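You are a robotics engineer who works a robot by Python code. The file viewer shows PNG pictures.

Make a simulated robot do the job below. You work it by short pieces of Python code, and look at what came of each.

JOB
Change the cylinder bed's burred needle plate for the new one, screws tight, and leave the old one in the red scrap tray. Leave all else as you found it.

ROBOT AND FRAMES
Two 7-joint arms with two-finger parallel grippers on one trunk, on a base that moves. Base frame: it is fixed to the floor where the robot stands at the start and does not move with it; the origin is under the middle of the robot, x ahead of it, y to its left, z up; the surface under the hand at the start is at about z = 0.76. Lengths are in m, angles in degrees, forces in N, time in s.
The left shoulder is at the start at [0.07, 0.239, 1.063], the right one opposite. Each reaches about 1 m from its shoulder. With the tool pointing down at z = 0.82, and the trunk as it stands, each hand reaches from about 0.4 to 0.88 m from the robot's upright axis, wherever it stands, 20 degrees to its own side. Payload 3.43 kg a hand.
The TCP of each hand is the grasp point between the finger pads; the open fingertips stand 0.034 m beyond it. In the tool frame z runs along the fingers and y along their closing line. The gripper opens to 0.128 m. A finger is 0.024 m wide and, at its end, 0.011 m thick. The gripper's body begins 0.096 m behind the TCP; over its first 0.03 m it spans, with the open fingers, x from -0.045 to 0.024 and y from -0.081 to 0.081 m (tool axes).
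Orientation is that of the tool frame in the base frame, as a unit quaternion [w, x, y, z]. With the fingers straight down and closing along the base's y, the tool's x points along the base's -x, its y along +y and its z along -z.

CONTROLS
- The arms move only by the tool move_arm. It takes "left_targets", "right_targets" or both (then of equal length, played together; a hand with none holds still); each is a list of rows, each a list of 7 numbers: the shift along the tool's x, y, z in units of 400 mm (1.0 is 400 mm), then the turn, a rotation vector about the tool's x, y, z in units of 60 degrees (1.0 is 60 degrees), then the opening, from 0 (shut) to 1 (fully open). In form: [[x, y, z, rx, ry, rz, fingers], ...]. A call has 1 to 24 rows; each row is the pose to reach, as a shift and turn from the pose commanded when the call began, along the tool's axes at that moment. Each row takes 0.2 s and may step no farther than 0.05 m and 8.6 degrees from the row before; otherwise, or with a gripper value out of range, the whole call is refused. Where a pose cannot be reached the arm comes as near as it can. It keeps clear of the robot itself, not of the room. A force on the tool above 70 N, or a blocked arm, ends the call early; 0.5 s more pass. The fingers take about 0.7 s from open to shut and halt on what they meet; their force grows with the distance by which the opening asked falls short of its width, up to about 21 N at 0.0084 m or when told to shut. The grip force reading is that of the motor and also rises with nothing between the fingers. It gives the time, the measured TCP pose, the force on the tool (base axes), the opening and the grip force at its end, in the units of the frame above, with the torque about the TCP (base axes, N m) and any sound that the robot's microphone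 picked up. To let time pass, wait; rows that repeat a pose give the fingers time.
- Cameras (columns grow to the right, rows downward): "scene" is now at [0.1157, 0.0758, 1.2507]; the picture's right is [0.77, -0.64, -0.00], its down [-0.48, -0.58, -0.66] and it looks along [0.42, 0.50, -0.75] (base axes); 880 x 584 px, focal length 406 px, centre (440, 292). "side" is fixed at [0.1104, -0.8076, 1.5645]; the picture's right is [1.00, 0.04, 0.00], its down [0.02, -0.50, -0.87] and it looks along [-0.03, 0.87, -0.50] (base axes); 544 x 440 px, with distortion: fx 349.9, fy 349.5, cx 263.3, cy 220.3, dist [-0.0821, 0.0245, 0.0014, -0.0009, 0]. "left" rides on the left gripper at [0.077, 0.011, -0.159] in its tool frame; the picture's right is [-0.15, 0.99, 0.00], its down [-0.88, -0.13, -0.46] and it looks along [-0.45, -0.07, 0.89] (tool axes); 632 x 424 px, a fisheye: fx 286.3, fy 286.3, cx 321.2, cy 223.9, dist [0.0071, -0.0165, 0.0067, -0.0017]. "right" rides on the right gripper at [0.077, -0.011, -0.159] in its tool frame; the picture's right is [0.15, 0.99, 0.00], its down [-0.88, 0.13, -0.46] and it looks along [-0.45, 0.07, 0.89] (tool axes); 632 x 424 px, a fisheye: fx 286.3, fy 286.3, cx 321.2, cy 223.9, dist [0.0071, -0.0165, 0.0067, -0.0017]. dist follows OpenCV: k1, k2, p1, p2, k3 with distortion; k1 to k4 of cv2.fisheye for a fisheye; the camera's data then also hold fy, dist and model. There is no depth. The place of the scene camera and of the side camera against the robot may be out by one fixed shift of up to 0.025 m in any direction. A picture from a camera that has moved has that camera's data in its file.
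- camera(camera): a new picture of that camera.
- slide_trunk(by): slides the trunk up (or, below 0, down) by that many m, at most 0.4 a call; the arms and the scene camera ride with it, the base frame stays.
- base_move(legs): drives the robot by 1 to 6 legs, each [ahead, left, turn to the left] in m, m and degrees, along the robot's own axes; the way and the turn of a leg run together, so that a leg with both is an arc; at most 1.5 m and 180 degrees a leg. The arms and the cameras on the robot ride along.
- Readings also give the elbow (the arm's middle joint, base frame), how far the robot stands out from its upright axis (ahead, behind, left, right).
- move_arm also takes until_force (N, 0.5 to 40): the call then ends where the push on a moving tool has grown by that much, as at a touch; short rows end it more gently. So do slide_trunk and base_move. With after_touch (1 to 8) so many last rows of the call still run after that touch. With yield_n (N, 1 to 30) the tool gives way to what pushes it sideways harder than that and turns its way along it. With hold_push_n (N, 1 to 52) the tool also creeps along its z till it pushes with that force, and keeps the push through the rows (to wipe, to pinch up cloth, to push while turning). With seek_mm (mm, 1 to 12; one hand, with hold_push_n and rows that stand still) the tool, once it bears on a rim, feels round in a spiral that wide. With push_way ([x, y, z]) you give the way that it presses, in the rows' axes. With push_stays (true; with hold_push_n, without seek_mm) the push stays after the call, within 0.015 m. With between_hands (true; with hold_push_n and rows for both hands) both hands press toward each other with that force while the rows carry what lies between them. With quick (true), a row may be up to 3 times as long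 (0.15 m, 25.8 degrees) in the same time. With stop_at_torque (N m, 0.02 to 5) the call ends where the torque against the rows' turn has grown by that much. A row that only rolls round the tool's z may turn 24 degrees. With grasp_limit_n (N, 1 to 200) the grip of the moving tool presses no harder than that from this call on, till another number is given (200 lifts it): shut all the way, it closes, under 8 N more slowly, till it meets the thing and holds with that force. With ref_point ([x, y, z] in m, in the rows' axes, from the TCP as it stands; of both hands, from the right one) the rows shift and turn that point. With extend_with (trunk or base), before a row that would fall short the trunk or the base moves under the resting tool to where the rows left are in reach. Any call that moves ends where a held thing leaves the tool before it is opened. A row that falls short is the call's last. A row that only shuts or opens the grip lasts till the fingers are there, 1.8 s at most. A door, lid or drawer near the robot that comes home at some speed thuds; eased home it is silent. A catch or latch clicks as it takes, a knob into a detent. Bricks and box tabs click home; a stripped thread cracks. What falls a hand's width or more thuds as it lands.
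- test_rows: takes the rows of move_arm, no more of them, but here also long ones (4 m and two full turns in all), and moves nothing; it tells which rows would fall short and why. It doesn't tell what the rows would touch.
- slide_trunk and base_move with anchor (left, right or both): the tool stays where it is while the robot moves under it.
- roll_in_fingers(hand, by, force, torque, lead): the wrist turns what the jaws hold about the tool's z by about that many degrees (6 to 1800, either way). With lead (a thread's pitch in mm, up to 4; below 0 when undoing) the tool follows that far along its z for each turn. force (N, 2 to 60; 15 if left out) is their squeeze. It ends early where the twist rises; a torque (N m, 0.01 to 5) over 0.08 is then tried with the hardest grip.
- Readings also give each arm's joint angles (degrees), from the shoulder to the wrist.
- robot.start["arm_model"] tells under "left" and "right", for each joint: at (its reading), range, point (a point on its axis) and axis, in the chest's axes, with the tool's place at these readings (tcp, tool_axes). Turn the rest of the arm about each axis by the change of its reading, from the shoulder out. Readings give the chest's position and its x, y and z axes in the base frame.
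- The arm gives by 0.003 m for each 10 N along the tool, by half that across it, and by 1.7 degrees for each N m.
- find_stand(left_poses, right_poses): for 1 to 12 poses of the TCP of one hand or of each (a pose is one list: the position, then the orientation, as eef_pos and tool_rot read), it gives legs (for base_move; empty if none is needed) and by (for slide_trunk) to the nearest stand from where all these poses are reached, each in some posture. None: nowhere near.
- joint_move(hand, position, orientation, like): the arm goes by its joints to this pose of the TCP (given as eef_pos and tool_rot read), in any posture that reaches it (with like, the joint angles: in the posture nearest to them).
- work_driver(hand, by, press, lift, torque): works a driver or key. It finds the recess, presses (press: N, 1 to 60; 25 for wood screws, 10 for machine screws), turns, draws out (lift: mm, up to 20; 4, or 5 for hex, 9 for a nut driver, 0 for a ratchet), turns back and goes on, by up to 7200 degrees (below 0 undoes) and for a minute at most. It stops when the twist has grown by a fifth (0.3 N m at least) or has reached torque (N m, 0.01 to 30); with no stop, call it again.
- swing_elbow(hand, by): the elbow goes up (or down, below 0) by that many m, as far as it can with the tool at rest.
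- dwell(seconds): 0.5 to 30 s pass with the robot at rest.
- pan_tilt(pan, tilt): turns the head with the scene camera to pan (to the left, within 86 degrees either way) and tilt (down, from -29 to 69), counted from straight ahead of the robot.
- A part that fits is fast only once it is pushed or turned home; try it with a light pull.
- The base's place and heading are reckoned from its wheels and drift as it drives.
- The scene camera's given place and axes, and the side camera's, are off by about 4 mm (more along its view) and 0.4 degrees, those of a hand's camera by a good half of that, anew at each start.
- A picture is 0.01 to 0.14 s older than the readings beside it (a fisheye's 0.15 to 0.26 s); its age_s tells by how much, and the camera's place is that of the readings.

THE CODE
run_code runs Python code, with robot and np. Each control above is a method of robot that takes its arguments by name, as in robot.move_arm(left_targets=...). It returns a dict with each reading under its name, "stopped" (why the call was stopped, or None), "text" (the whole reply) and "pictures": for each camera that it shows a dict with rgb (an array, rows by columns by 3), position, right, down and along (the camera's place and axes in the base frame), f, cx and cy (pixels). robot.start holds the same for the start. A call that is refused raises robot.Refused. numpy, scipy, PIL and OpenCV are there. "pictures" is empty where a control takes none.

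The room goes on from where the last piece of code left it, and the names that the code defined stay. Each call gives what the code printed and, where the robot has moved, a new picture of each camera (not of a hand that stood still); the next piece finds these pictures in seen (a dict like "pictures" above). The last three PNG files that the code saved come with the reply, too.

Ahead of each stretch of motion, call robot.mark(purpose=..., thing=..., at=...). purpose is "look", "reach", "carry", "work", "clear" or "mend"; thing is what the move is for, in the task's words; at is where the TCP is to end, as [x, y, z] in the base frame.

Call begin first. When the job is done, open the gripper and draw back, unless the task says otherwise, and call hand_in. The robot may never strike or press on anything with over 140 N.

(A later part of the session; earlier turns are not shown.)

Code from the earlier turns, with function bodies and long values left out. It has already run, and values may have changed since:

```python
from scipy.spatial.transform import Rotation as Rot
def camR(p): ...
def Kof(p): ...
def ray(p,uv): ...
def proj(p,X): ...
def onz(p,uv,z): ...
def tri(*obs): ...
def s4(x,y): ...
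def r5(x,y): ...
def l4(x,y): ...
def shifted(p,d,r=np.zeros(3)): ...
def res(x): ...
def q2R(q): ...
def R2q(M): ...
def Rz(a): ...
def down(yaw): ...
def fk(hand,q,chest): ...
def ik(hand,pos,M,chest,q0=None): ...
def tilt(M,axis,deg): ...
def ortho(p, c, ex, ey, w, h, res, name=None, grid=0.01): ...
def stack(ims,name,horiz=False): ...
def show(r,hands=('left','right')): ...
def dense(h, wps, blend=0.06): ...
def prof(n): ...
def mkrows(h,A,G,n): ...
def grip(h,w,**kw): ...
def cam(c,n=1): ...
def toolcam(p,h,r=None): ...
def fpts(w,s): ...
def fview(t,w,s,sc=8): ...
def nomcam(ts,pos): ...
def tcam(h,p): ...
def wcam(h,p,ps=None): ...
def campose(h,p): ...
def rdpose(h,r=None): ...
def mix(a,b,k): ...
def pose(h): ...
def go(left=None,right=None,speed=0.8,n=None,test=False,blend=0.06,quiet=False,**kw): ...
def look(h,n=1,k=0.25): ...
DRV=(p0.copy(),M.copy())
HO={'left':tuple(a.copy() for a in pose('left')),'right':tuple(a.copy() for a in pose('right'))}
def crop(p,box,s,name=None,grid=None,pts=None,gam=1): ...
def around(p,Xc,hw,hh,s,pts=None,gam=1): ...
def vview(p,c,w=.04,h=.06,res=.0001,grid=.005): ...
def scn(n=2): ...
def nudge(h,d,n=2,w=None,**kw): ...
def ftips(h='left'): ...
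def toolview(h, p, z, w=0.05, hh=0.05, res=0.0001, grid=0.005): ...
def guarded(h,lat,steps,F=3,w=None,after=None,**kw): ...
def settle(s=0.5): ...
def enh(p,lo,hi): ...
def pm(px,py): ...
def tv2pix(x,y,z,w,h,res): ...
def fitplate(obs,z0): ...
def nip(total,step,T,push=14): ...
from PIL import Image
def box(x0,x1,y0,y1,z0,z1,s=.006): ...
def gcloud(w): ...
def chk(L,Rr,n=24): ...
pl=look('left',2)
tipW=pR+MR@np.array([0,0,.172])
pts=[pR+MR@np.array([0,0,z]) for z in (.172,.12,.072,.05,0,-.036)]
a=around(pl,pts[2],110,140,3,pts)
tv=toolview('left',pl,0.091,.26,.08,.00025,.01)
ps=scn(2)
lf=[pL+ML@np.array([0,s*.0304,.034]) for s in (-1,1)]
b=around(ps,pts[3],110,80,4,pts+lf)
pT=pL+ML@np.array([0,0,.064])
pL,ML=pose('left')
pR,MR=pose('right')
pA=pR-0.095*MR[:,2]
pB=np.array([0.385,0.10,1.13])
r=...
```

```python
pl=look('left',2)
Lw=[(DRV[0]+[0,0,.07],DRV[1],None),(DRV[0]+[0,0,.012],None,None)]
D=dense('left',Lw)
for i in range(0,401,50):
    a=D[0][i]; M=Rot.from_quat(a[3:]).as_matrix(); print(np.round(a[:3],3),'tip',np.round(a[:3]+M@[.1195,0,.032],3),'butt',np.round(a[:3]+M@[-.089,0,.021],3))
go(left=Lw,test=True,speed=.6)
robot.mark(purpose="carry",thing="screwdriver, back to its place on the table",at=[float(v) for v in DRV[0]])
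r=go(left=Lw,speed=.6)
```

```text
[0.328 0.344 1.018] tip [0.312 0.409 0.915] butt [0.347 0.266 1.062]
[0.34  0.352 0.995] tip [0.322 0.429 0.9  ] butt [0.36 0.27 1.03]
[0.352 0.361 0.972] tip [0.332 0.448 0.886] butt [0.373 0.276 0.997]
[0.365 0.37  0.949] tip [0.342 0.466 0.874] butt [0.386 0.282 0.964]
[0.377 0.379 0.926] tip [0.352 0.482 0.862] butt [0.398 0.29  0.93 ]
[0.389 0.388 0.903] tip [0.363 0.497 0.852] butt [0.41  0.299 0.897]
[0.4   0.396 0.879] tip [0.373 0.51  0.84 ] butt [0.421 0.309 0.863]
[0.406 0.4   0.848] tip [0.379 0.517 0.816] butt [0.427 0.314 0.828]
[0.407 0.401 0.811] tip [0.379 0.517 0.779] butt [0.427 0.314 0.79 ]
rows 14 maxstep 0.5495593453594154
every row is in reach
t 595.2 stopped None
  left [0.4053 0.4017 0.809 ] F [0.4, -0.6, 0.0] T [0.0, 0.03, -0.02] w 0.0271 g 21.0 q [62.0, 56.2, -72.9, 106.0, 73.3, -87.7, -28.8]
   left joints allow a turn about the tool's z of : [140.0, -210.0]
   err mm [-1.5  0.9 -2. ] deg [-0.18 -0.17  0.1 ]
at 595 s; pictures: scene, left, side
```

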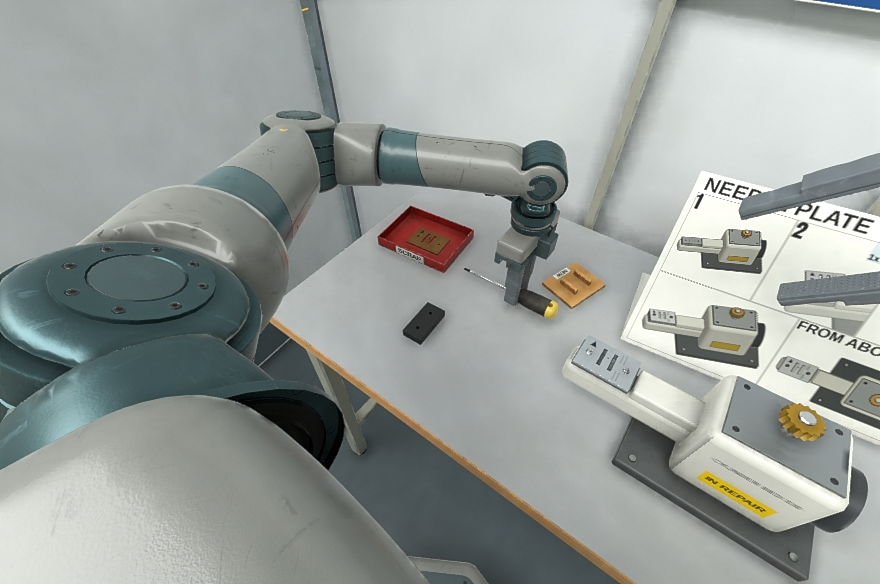

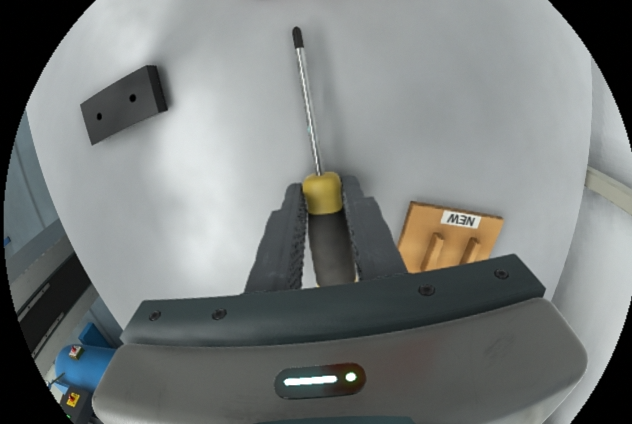

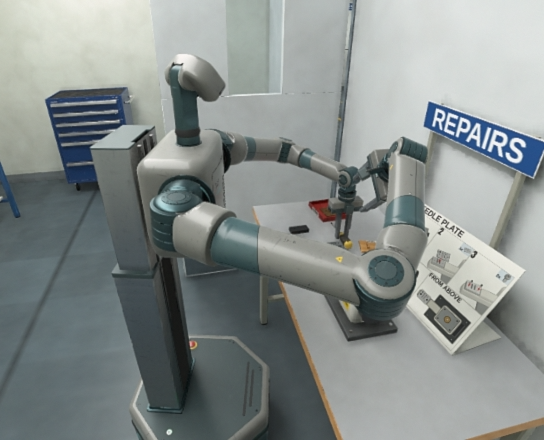

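```python
r=guarded('left',[0,0],[3,3,2,1.5,1,1,1,1,.8,.7],F=2.5,after=0.3)
```

```text
t 598.1 stopped None
  left [0.406  0.4027 0.8006] F [0.7, 0.6, 0.0] T [-0.01, -0.01, -0.04] w 0.0271 g 21.2 q [61.2, 55.9, -73.1, 105.3, 72.6, -86.9, -29.1]
   left joints allow a turn about the tool's z of : [140.0, -210.0]
   a touch in row 8; it went on from row 11 : 
   est [0.4063 0.4011 0.8006]
at 598 s; pictures: scene, left, side
```

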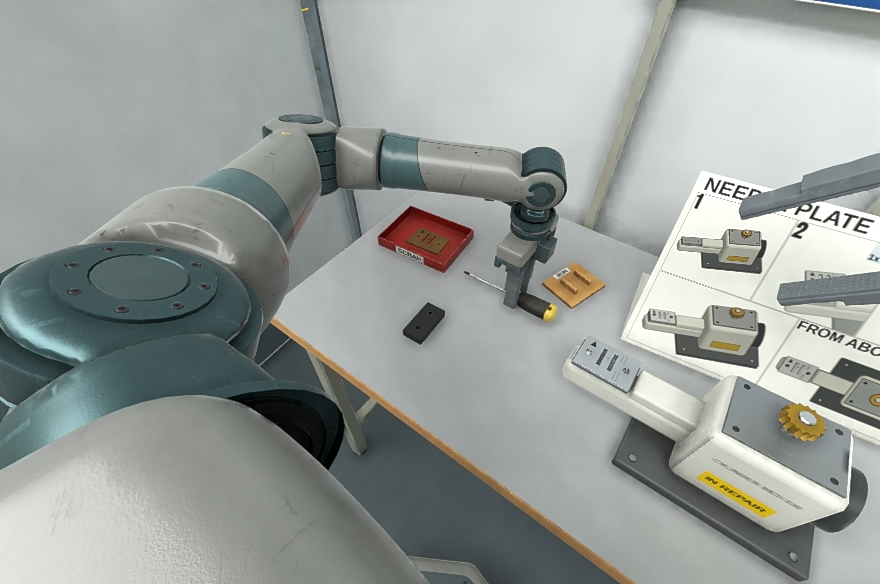

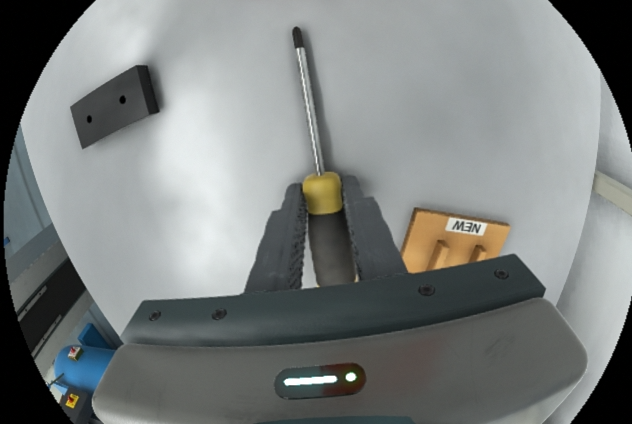

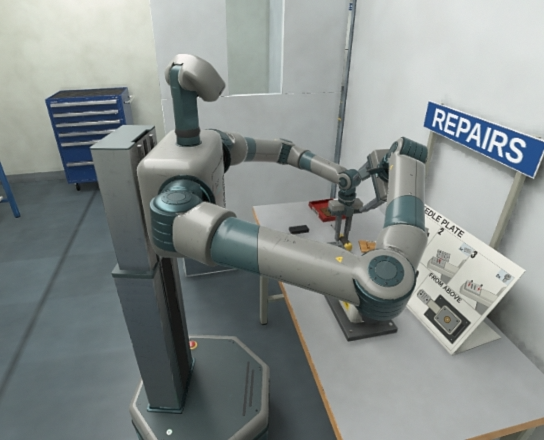

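```python
pEnd=np.array([0.36,0.44,1.02])
robot.mark(purpose="clear",thing="screwdriver",at=[float(v) for v in pEnd])
r=grip('left',.042)
import time
p1=look('left',1); time.sleep(0.6); p2=look('left',1)
stack([toolview('left',p,0.026,.26,.08,.00025,.01) for p in (p1,p2)],'/tmp/a.png')
```

```text
t 598.7 stopped None
  left [0.4064 0.4028 0.8004] F [0.0, 0.3, -0.2] T [0.0, 0.01, 0.0] w 0.042 g 0.1 q [61.2, 55.9, -73.1, 105.2, 72.7, -86.9, -29.2]
   left_mean force : [-0.34, -0.22, -0.17]
   right_mean force : [0.12, -0.08, 0.01]
   left joints allow a turn about the tool's z of : [140.0, -210.0]
at 599 s; pictures: scene, left, side, a.png
```

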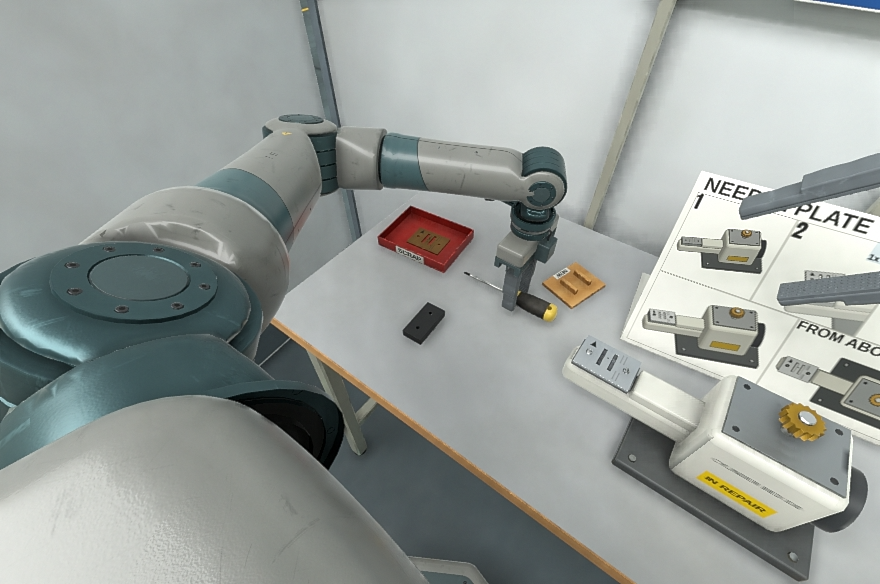

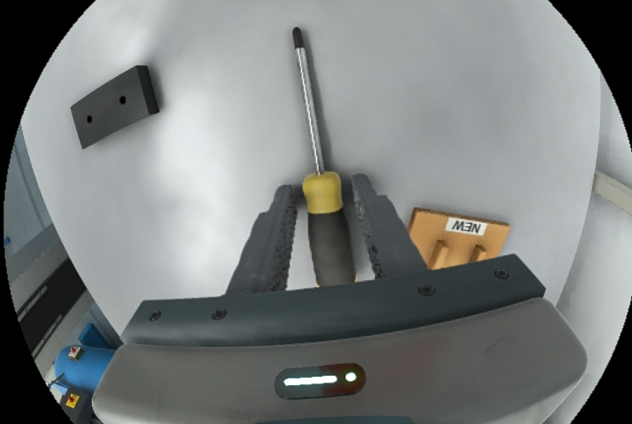

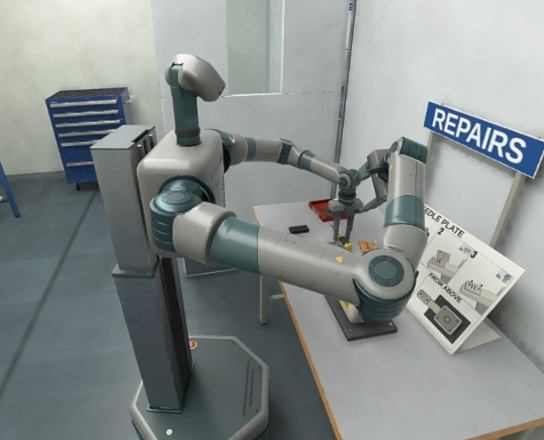

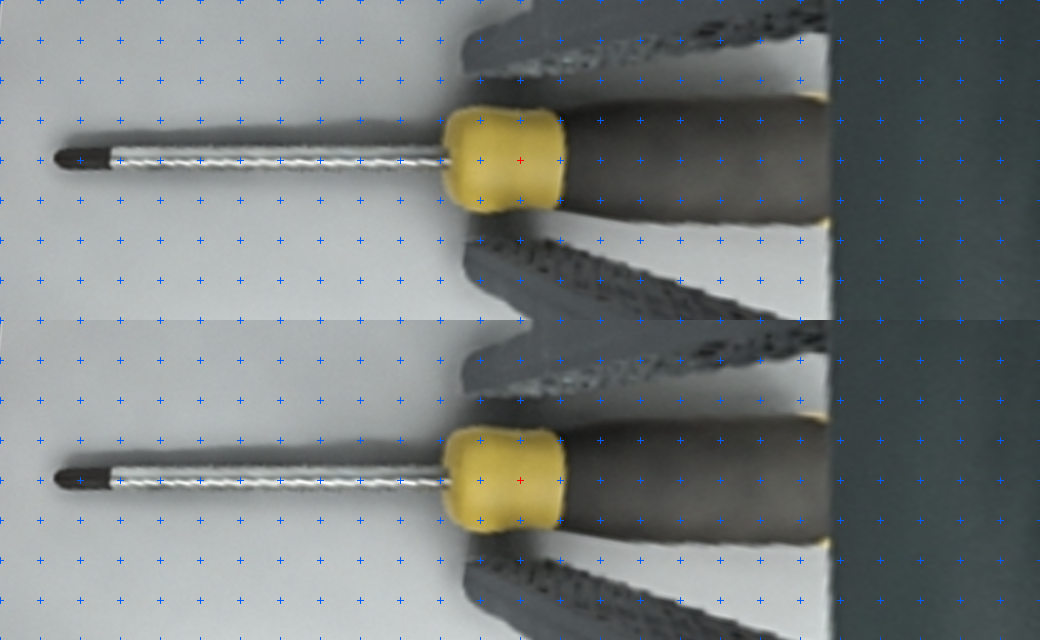

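```python
pL,ML=pose('left')
Lw=[(pL+[0,0,.07],None,.06),(pEnd,tilt(down(-76.6),1,-20),.09)]
go(left=Lw,test=True,speed=.7)
r=go(left=Lw,speed=.7,blend=.05)
show(r)
```

```text
rows 10 maxstep 0.6612615390359349
every row is in reach
t 601.5 stopped None
  left [0.3601 0.4437 1.0218] F [0.0, -0.2, -0.1] T [-0.01, 0.0, -0.01] w 0.089 g 0.1 q [72.7, 73.5, -58.6, 112.5, 103.3, -89.5, -37.0]
   left joints allow a turn about the tool's z of : [130.0, -210.0]
   err mm [0.1 3.7 1.8] deg [-0.09 -0.    0.2 ]
t 601.5 stopped None
  left [0.3601 0.4437 1.0218] F [0.0, -0.2, -0.1] T [-0.01, 0.0, -0.01] w 0.089 g 0.1 q [72.7, 73.5, -58.6, 112.5, 103.3, -89.5, -37.0]
  right [0.3856 0.1008 1.1306] F [0.5, -0.5, -0.6] T [-0.01, -0.03, -0.02] w 0.0885 g 0.0 q [85.1, 26.4, -64.5, 102.4, -68.7, 73.0, -117.6]
   left joints allow a turn about the tool's z of : [130.0, -210.0]
at 601 s; pictures: scene, left, side
```

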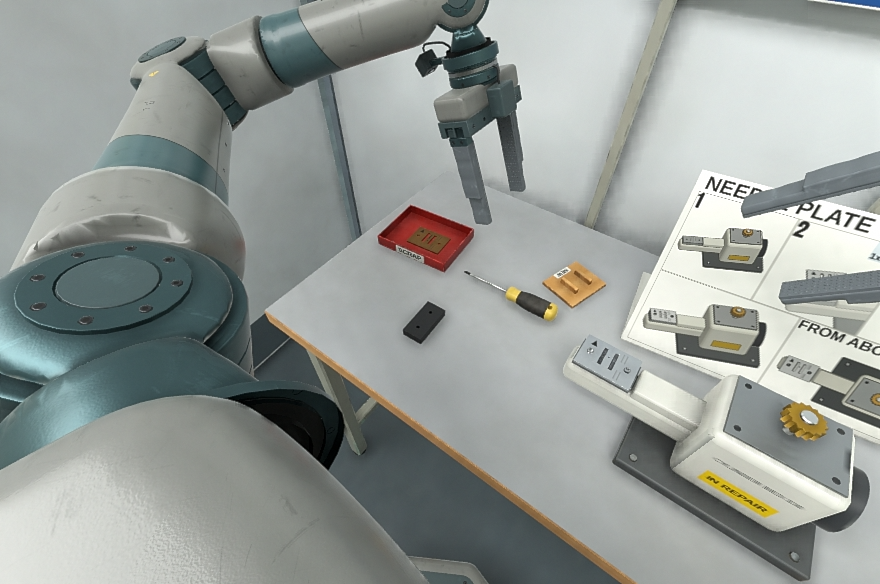

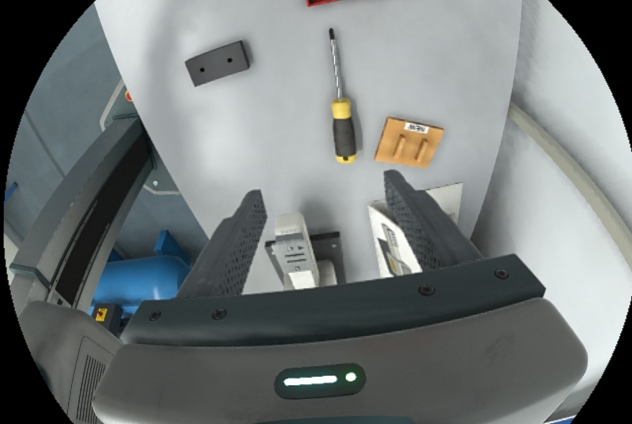

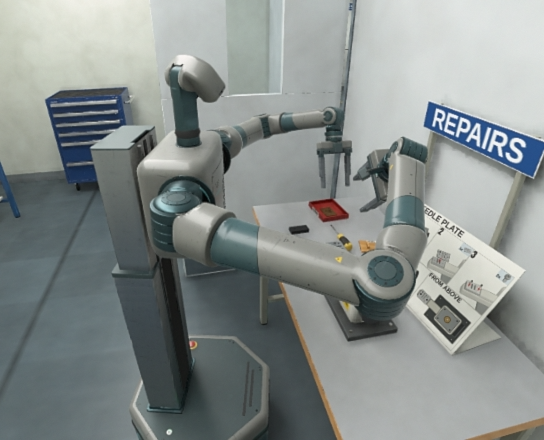

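```python
ps=scn(6)
a=around(ps,np.array([.345,.19,.872]),55,40,8)
b=around(ps,np.array([.381,.644,.77]),55,40,8)
stack([a,b],'/tmp/a.png',True)
c=crop(ps,(610,160,880,450),4,None,50,None,1); c.save('/tmp/b.png')
s0=robot.start['pictures']['side']['rgb']; s1=robot.camera(camera='side')['pictures']['side']['rgb']
ims=[Image.fromarray(np.asarray(s).astype(np.uint8)).crop((260,180,520,370)).resize((780,570),Image.BICUBIC) for s in (s0,s1)]
stack(ims,'/tmp/c.png',True)
print(proj(ps,np.array([[0.379,0.517,0.7665],[0.427,0.3145,0.7775]])))
```

```text
box 551 317 scale 8
box 372 197 scale 8
[[465.1912 269.8927]
 [559.2847 314.5867]]
at 601 s; pictures: a.png, b.png, c.png
```

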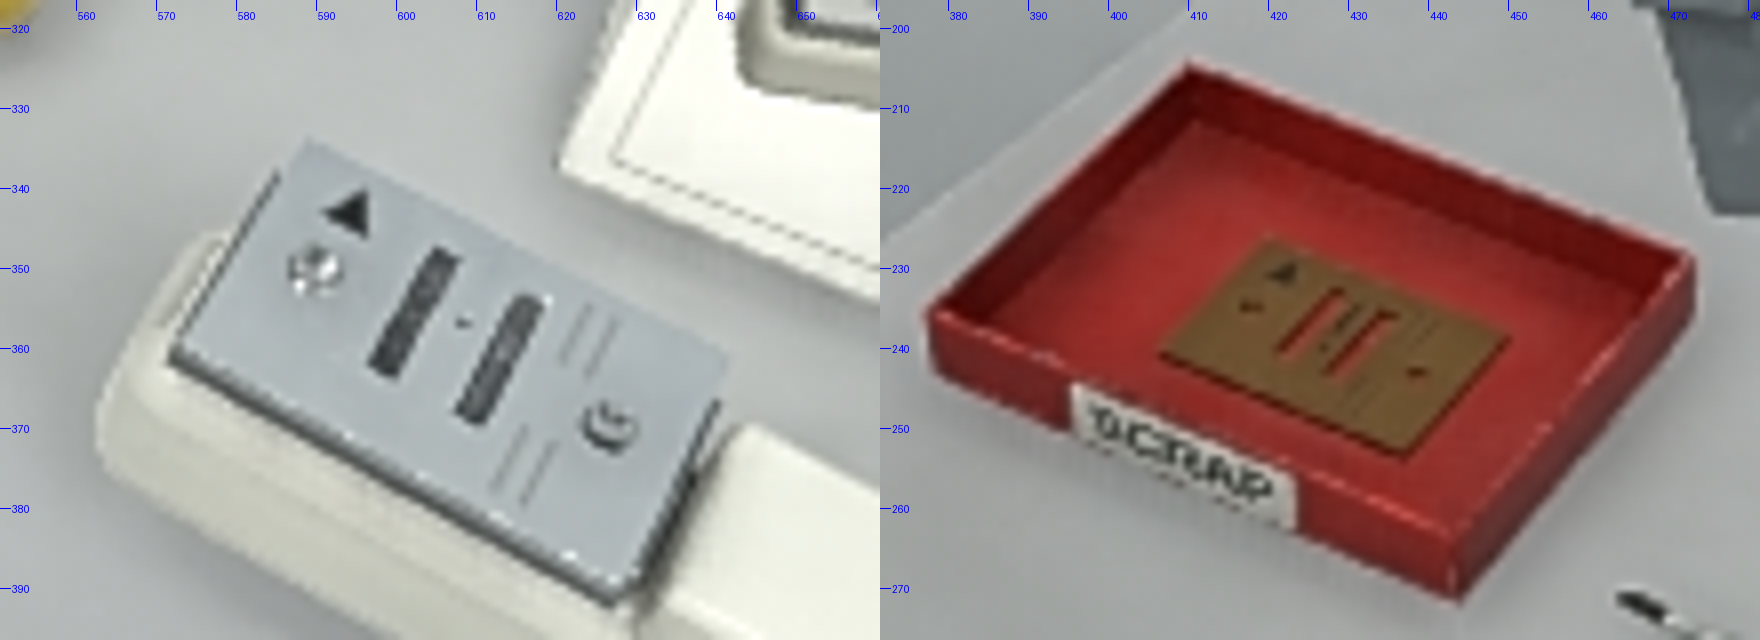

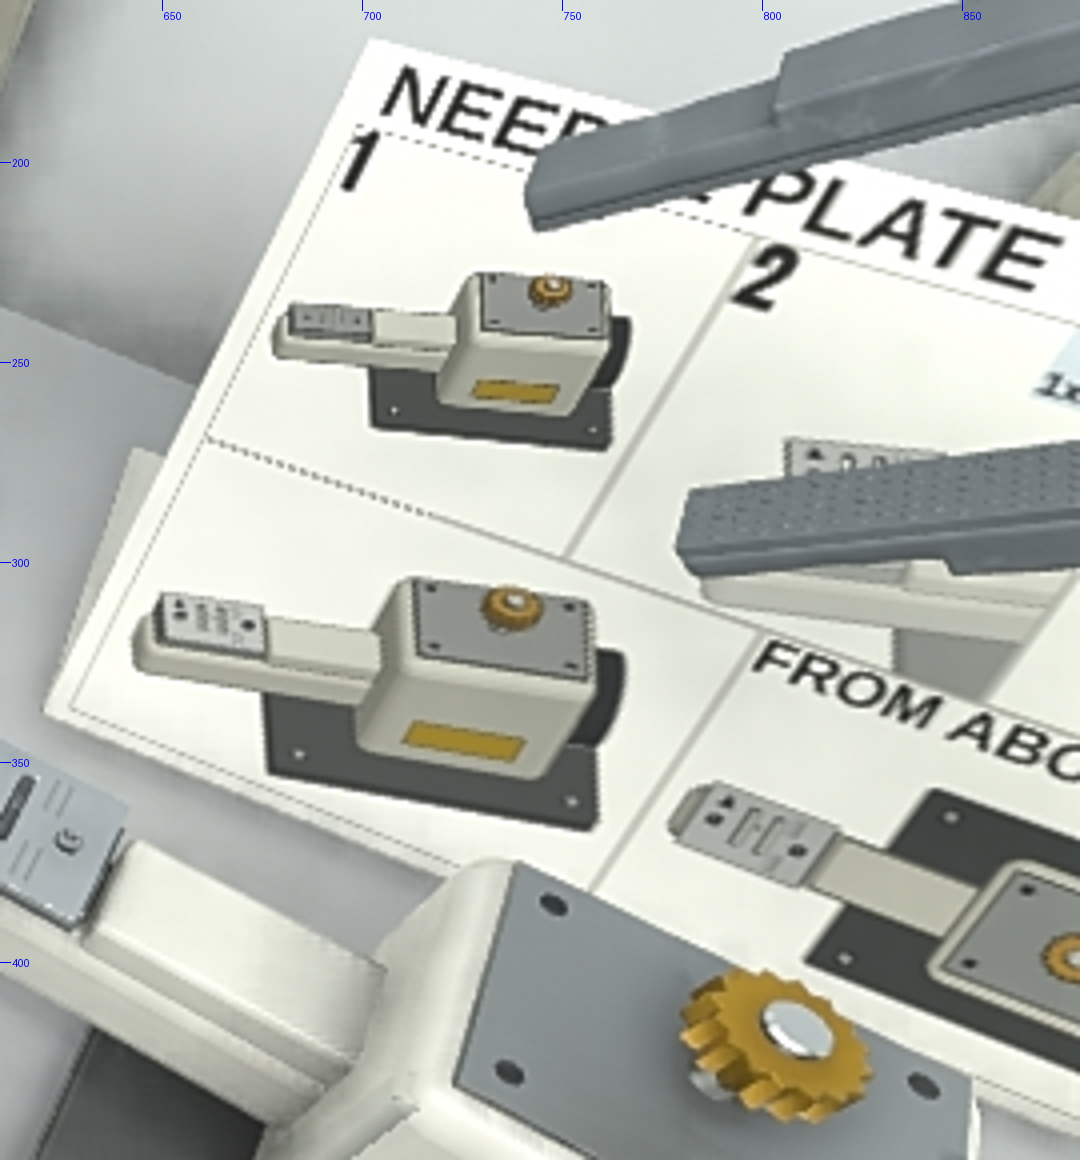

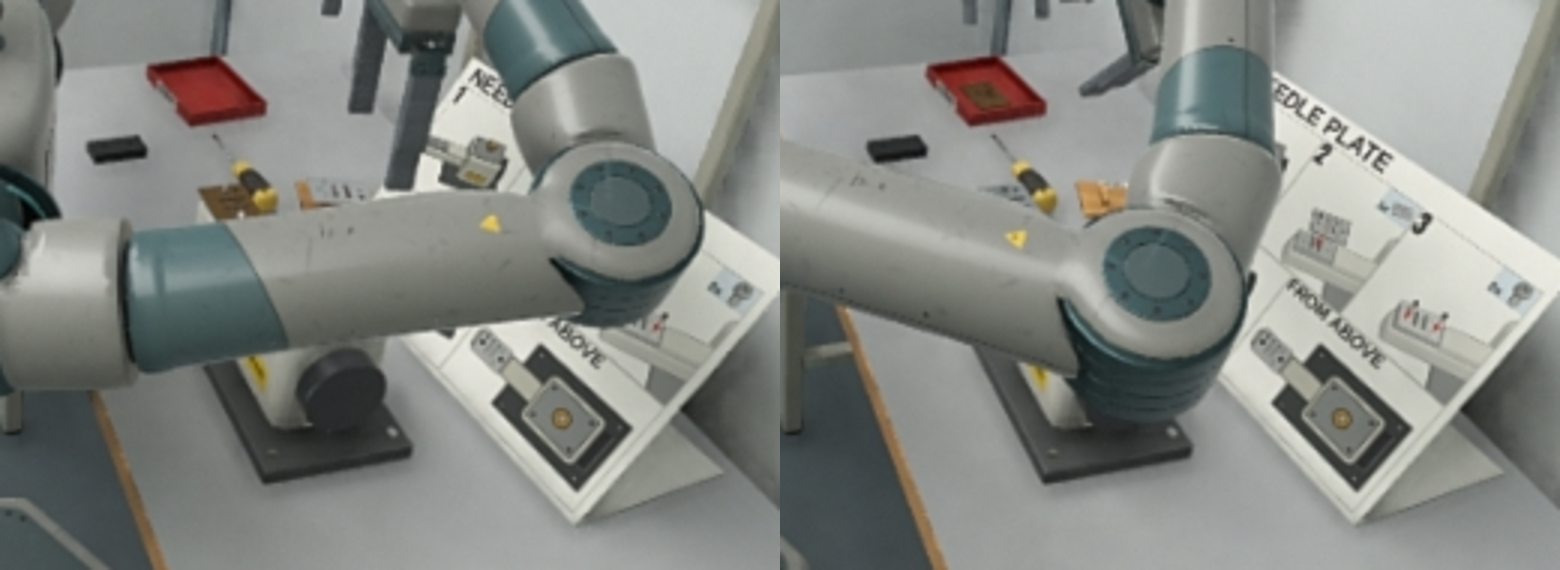

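Request:
hand_in()

```text
Handed in.
```

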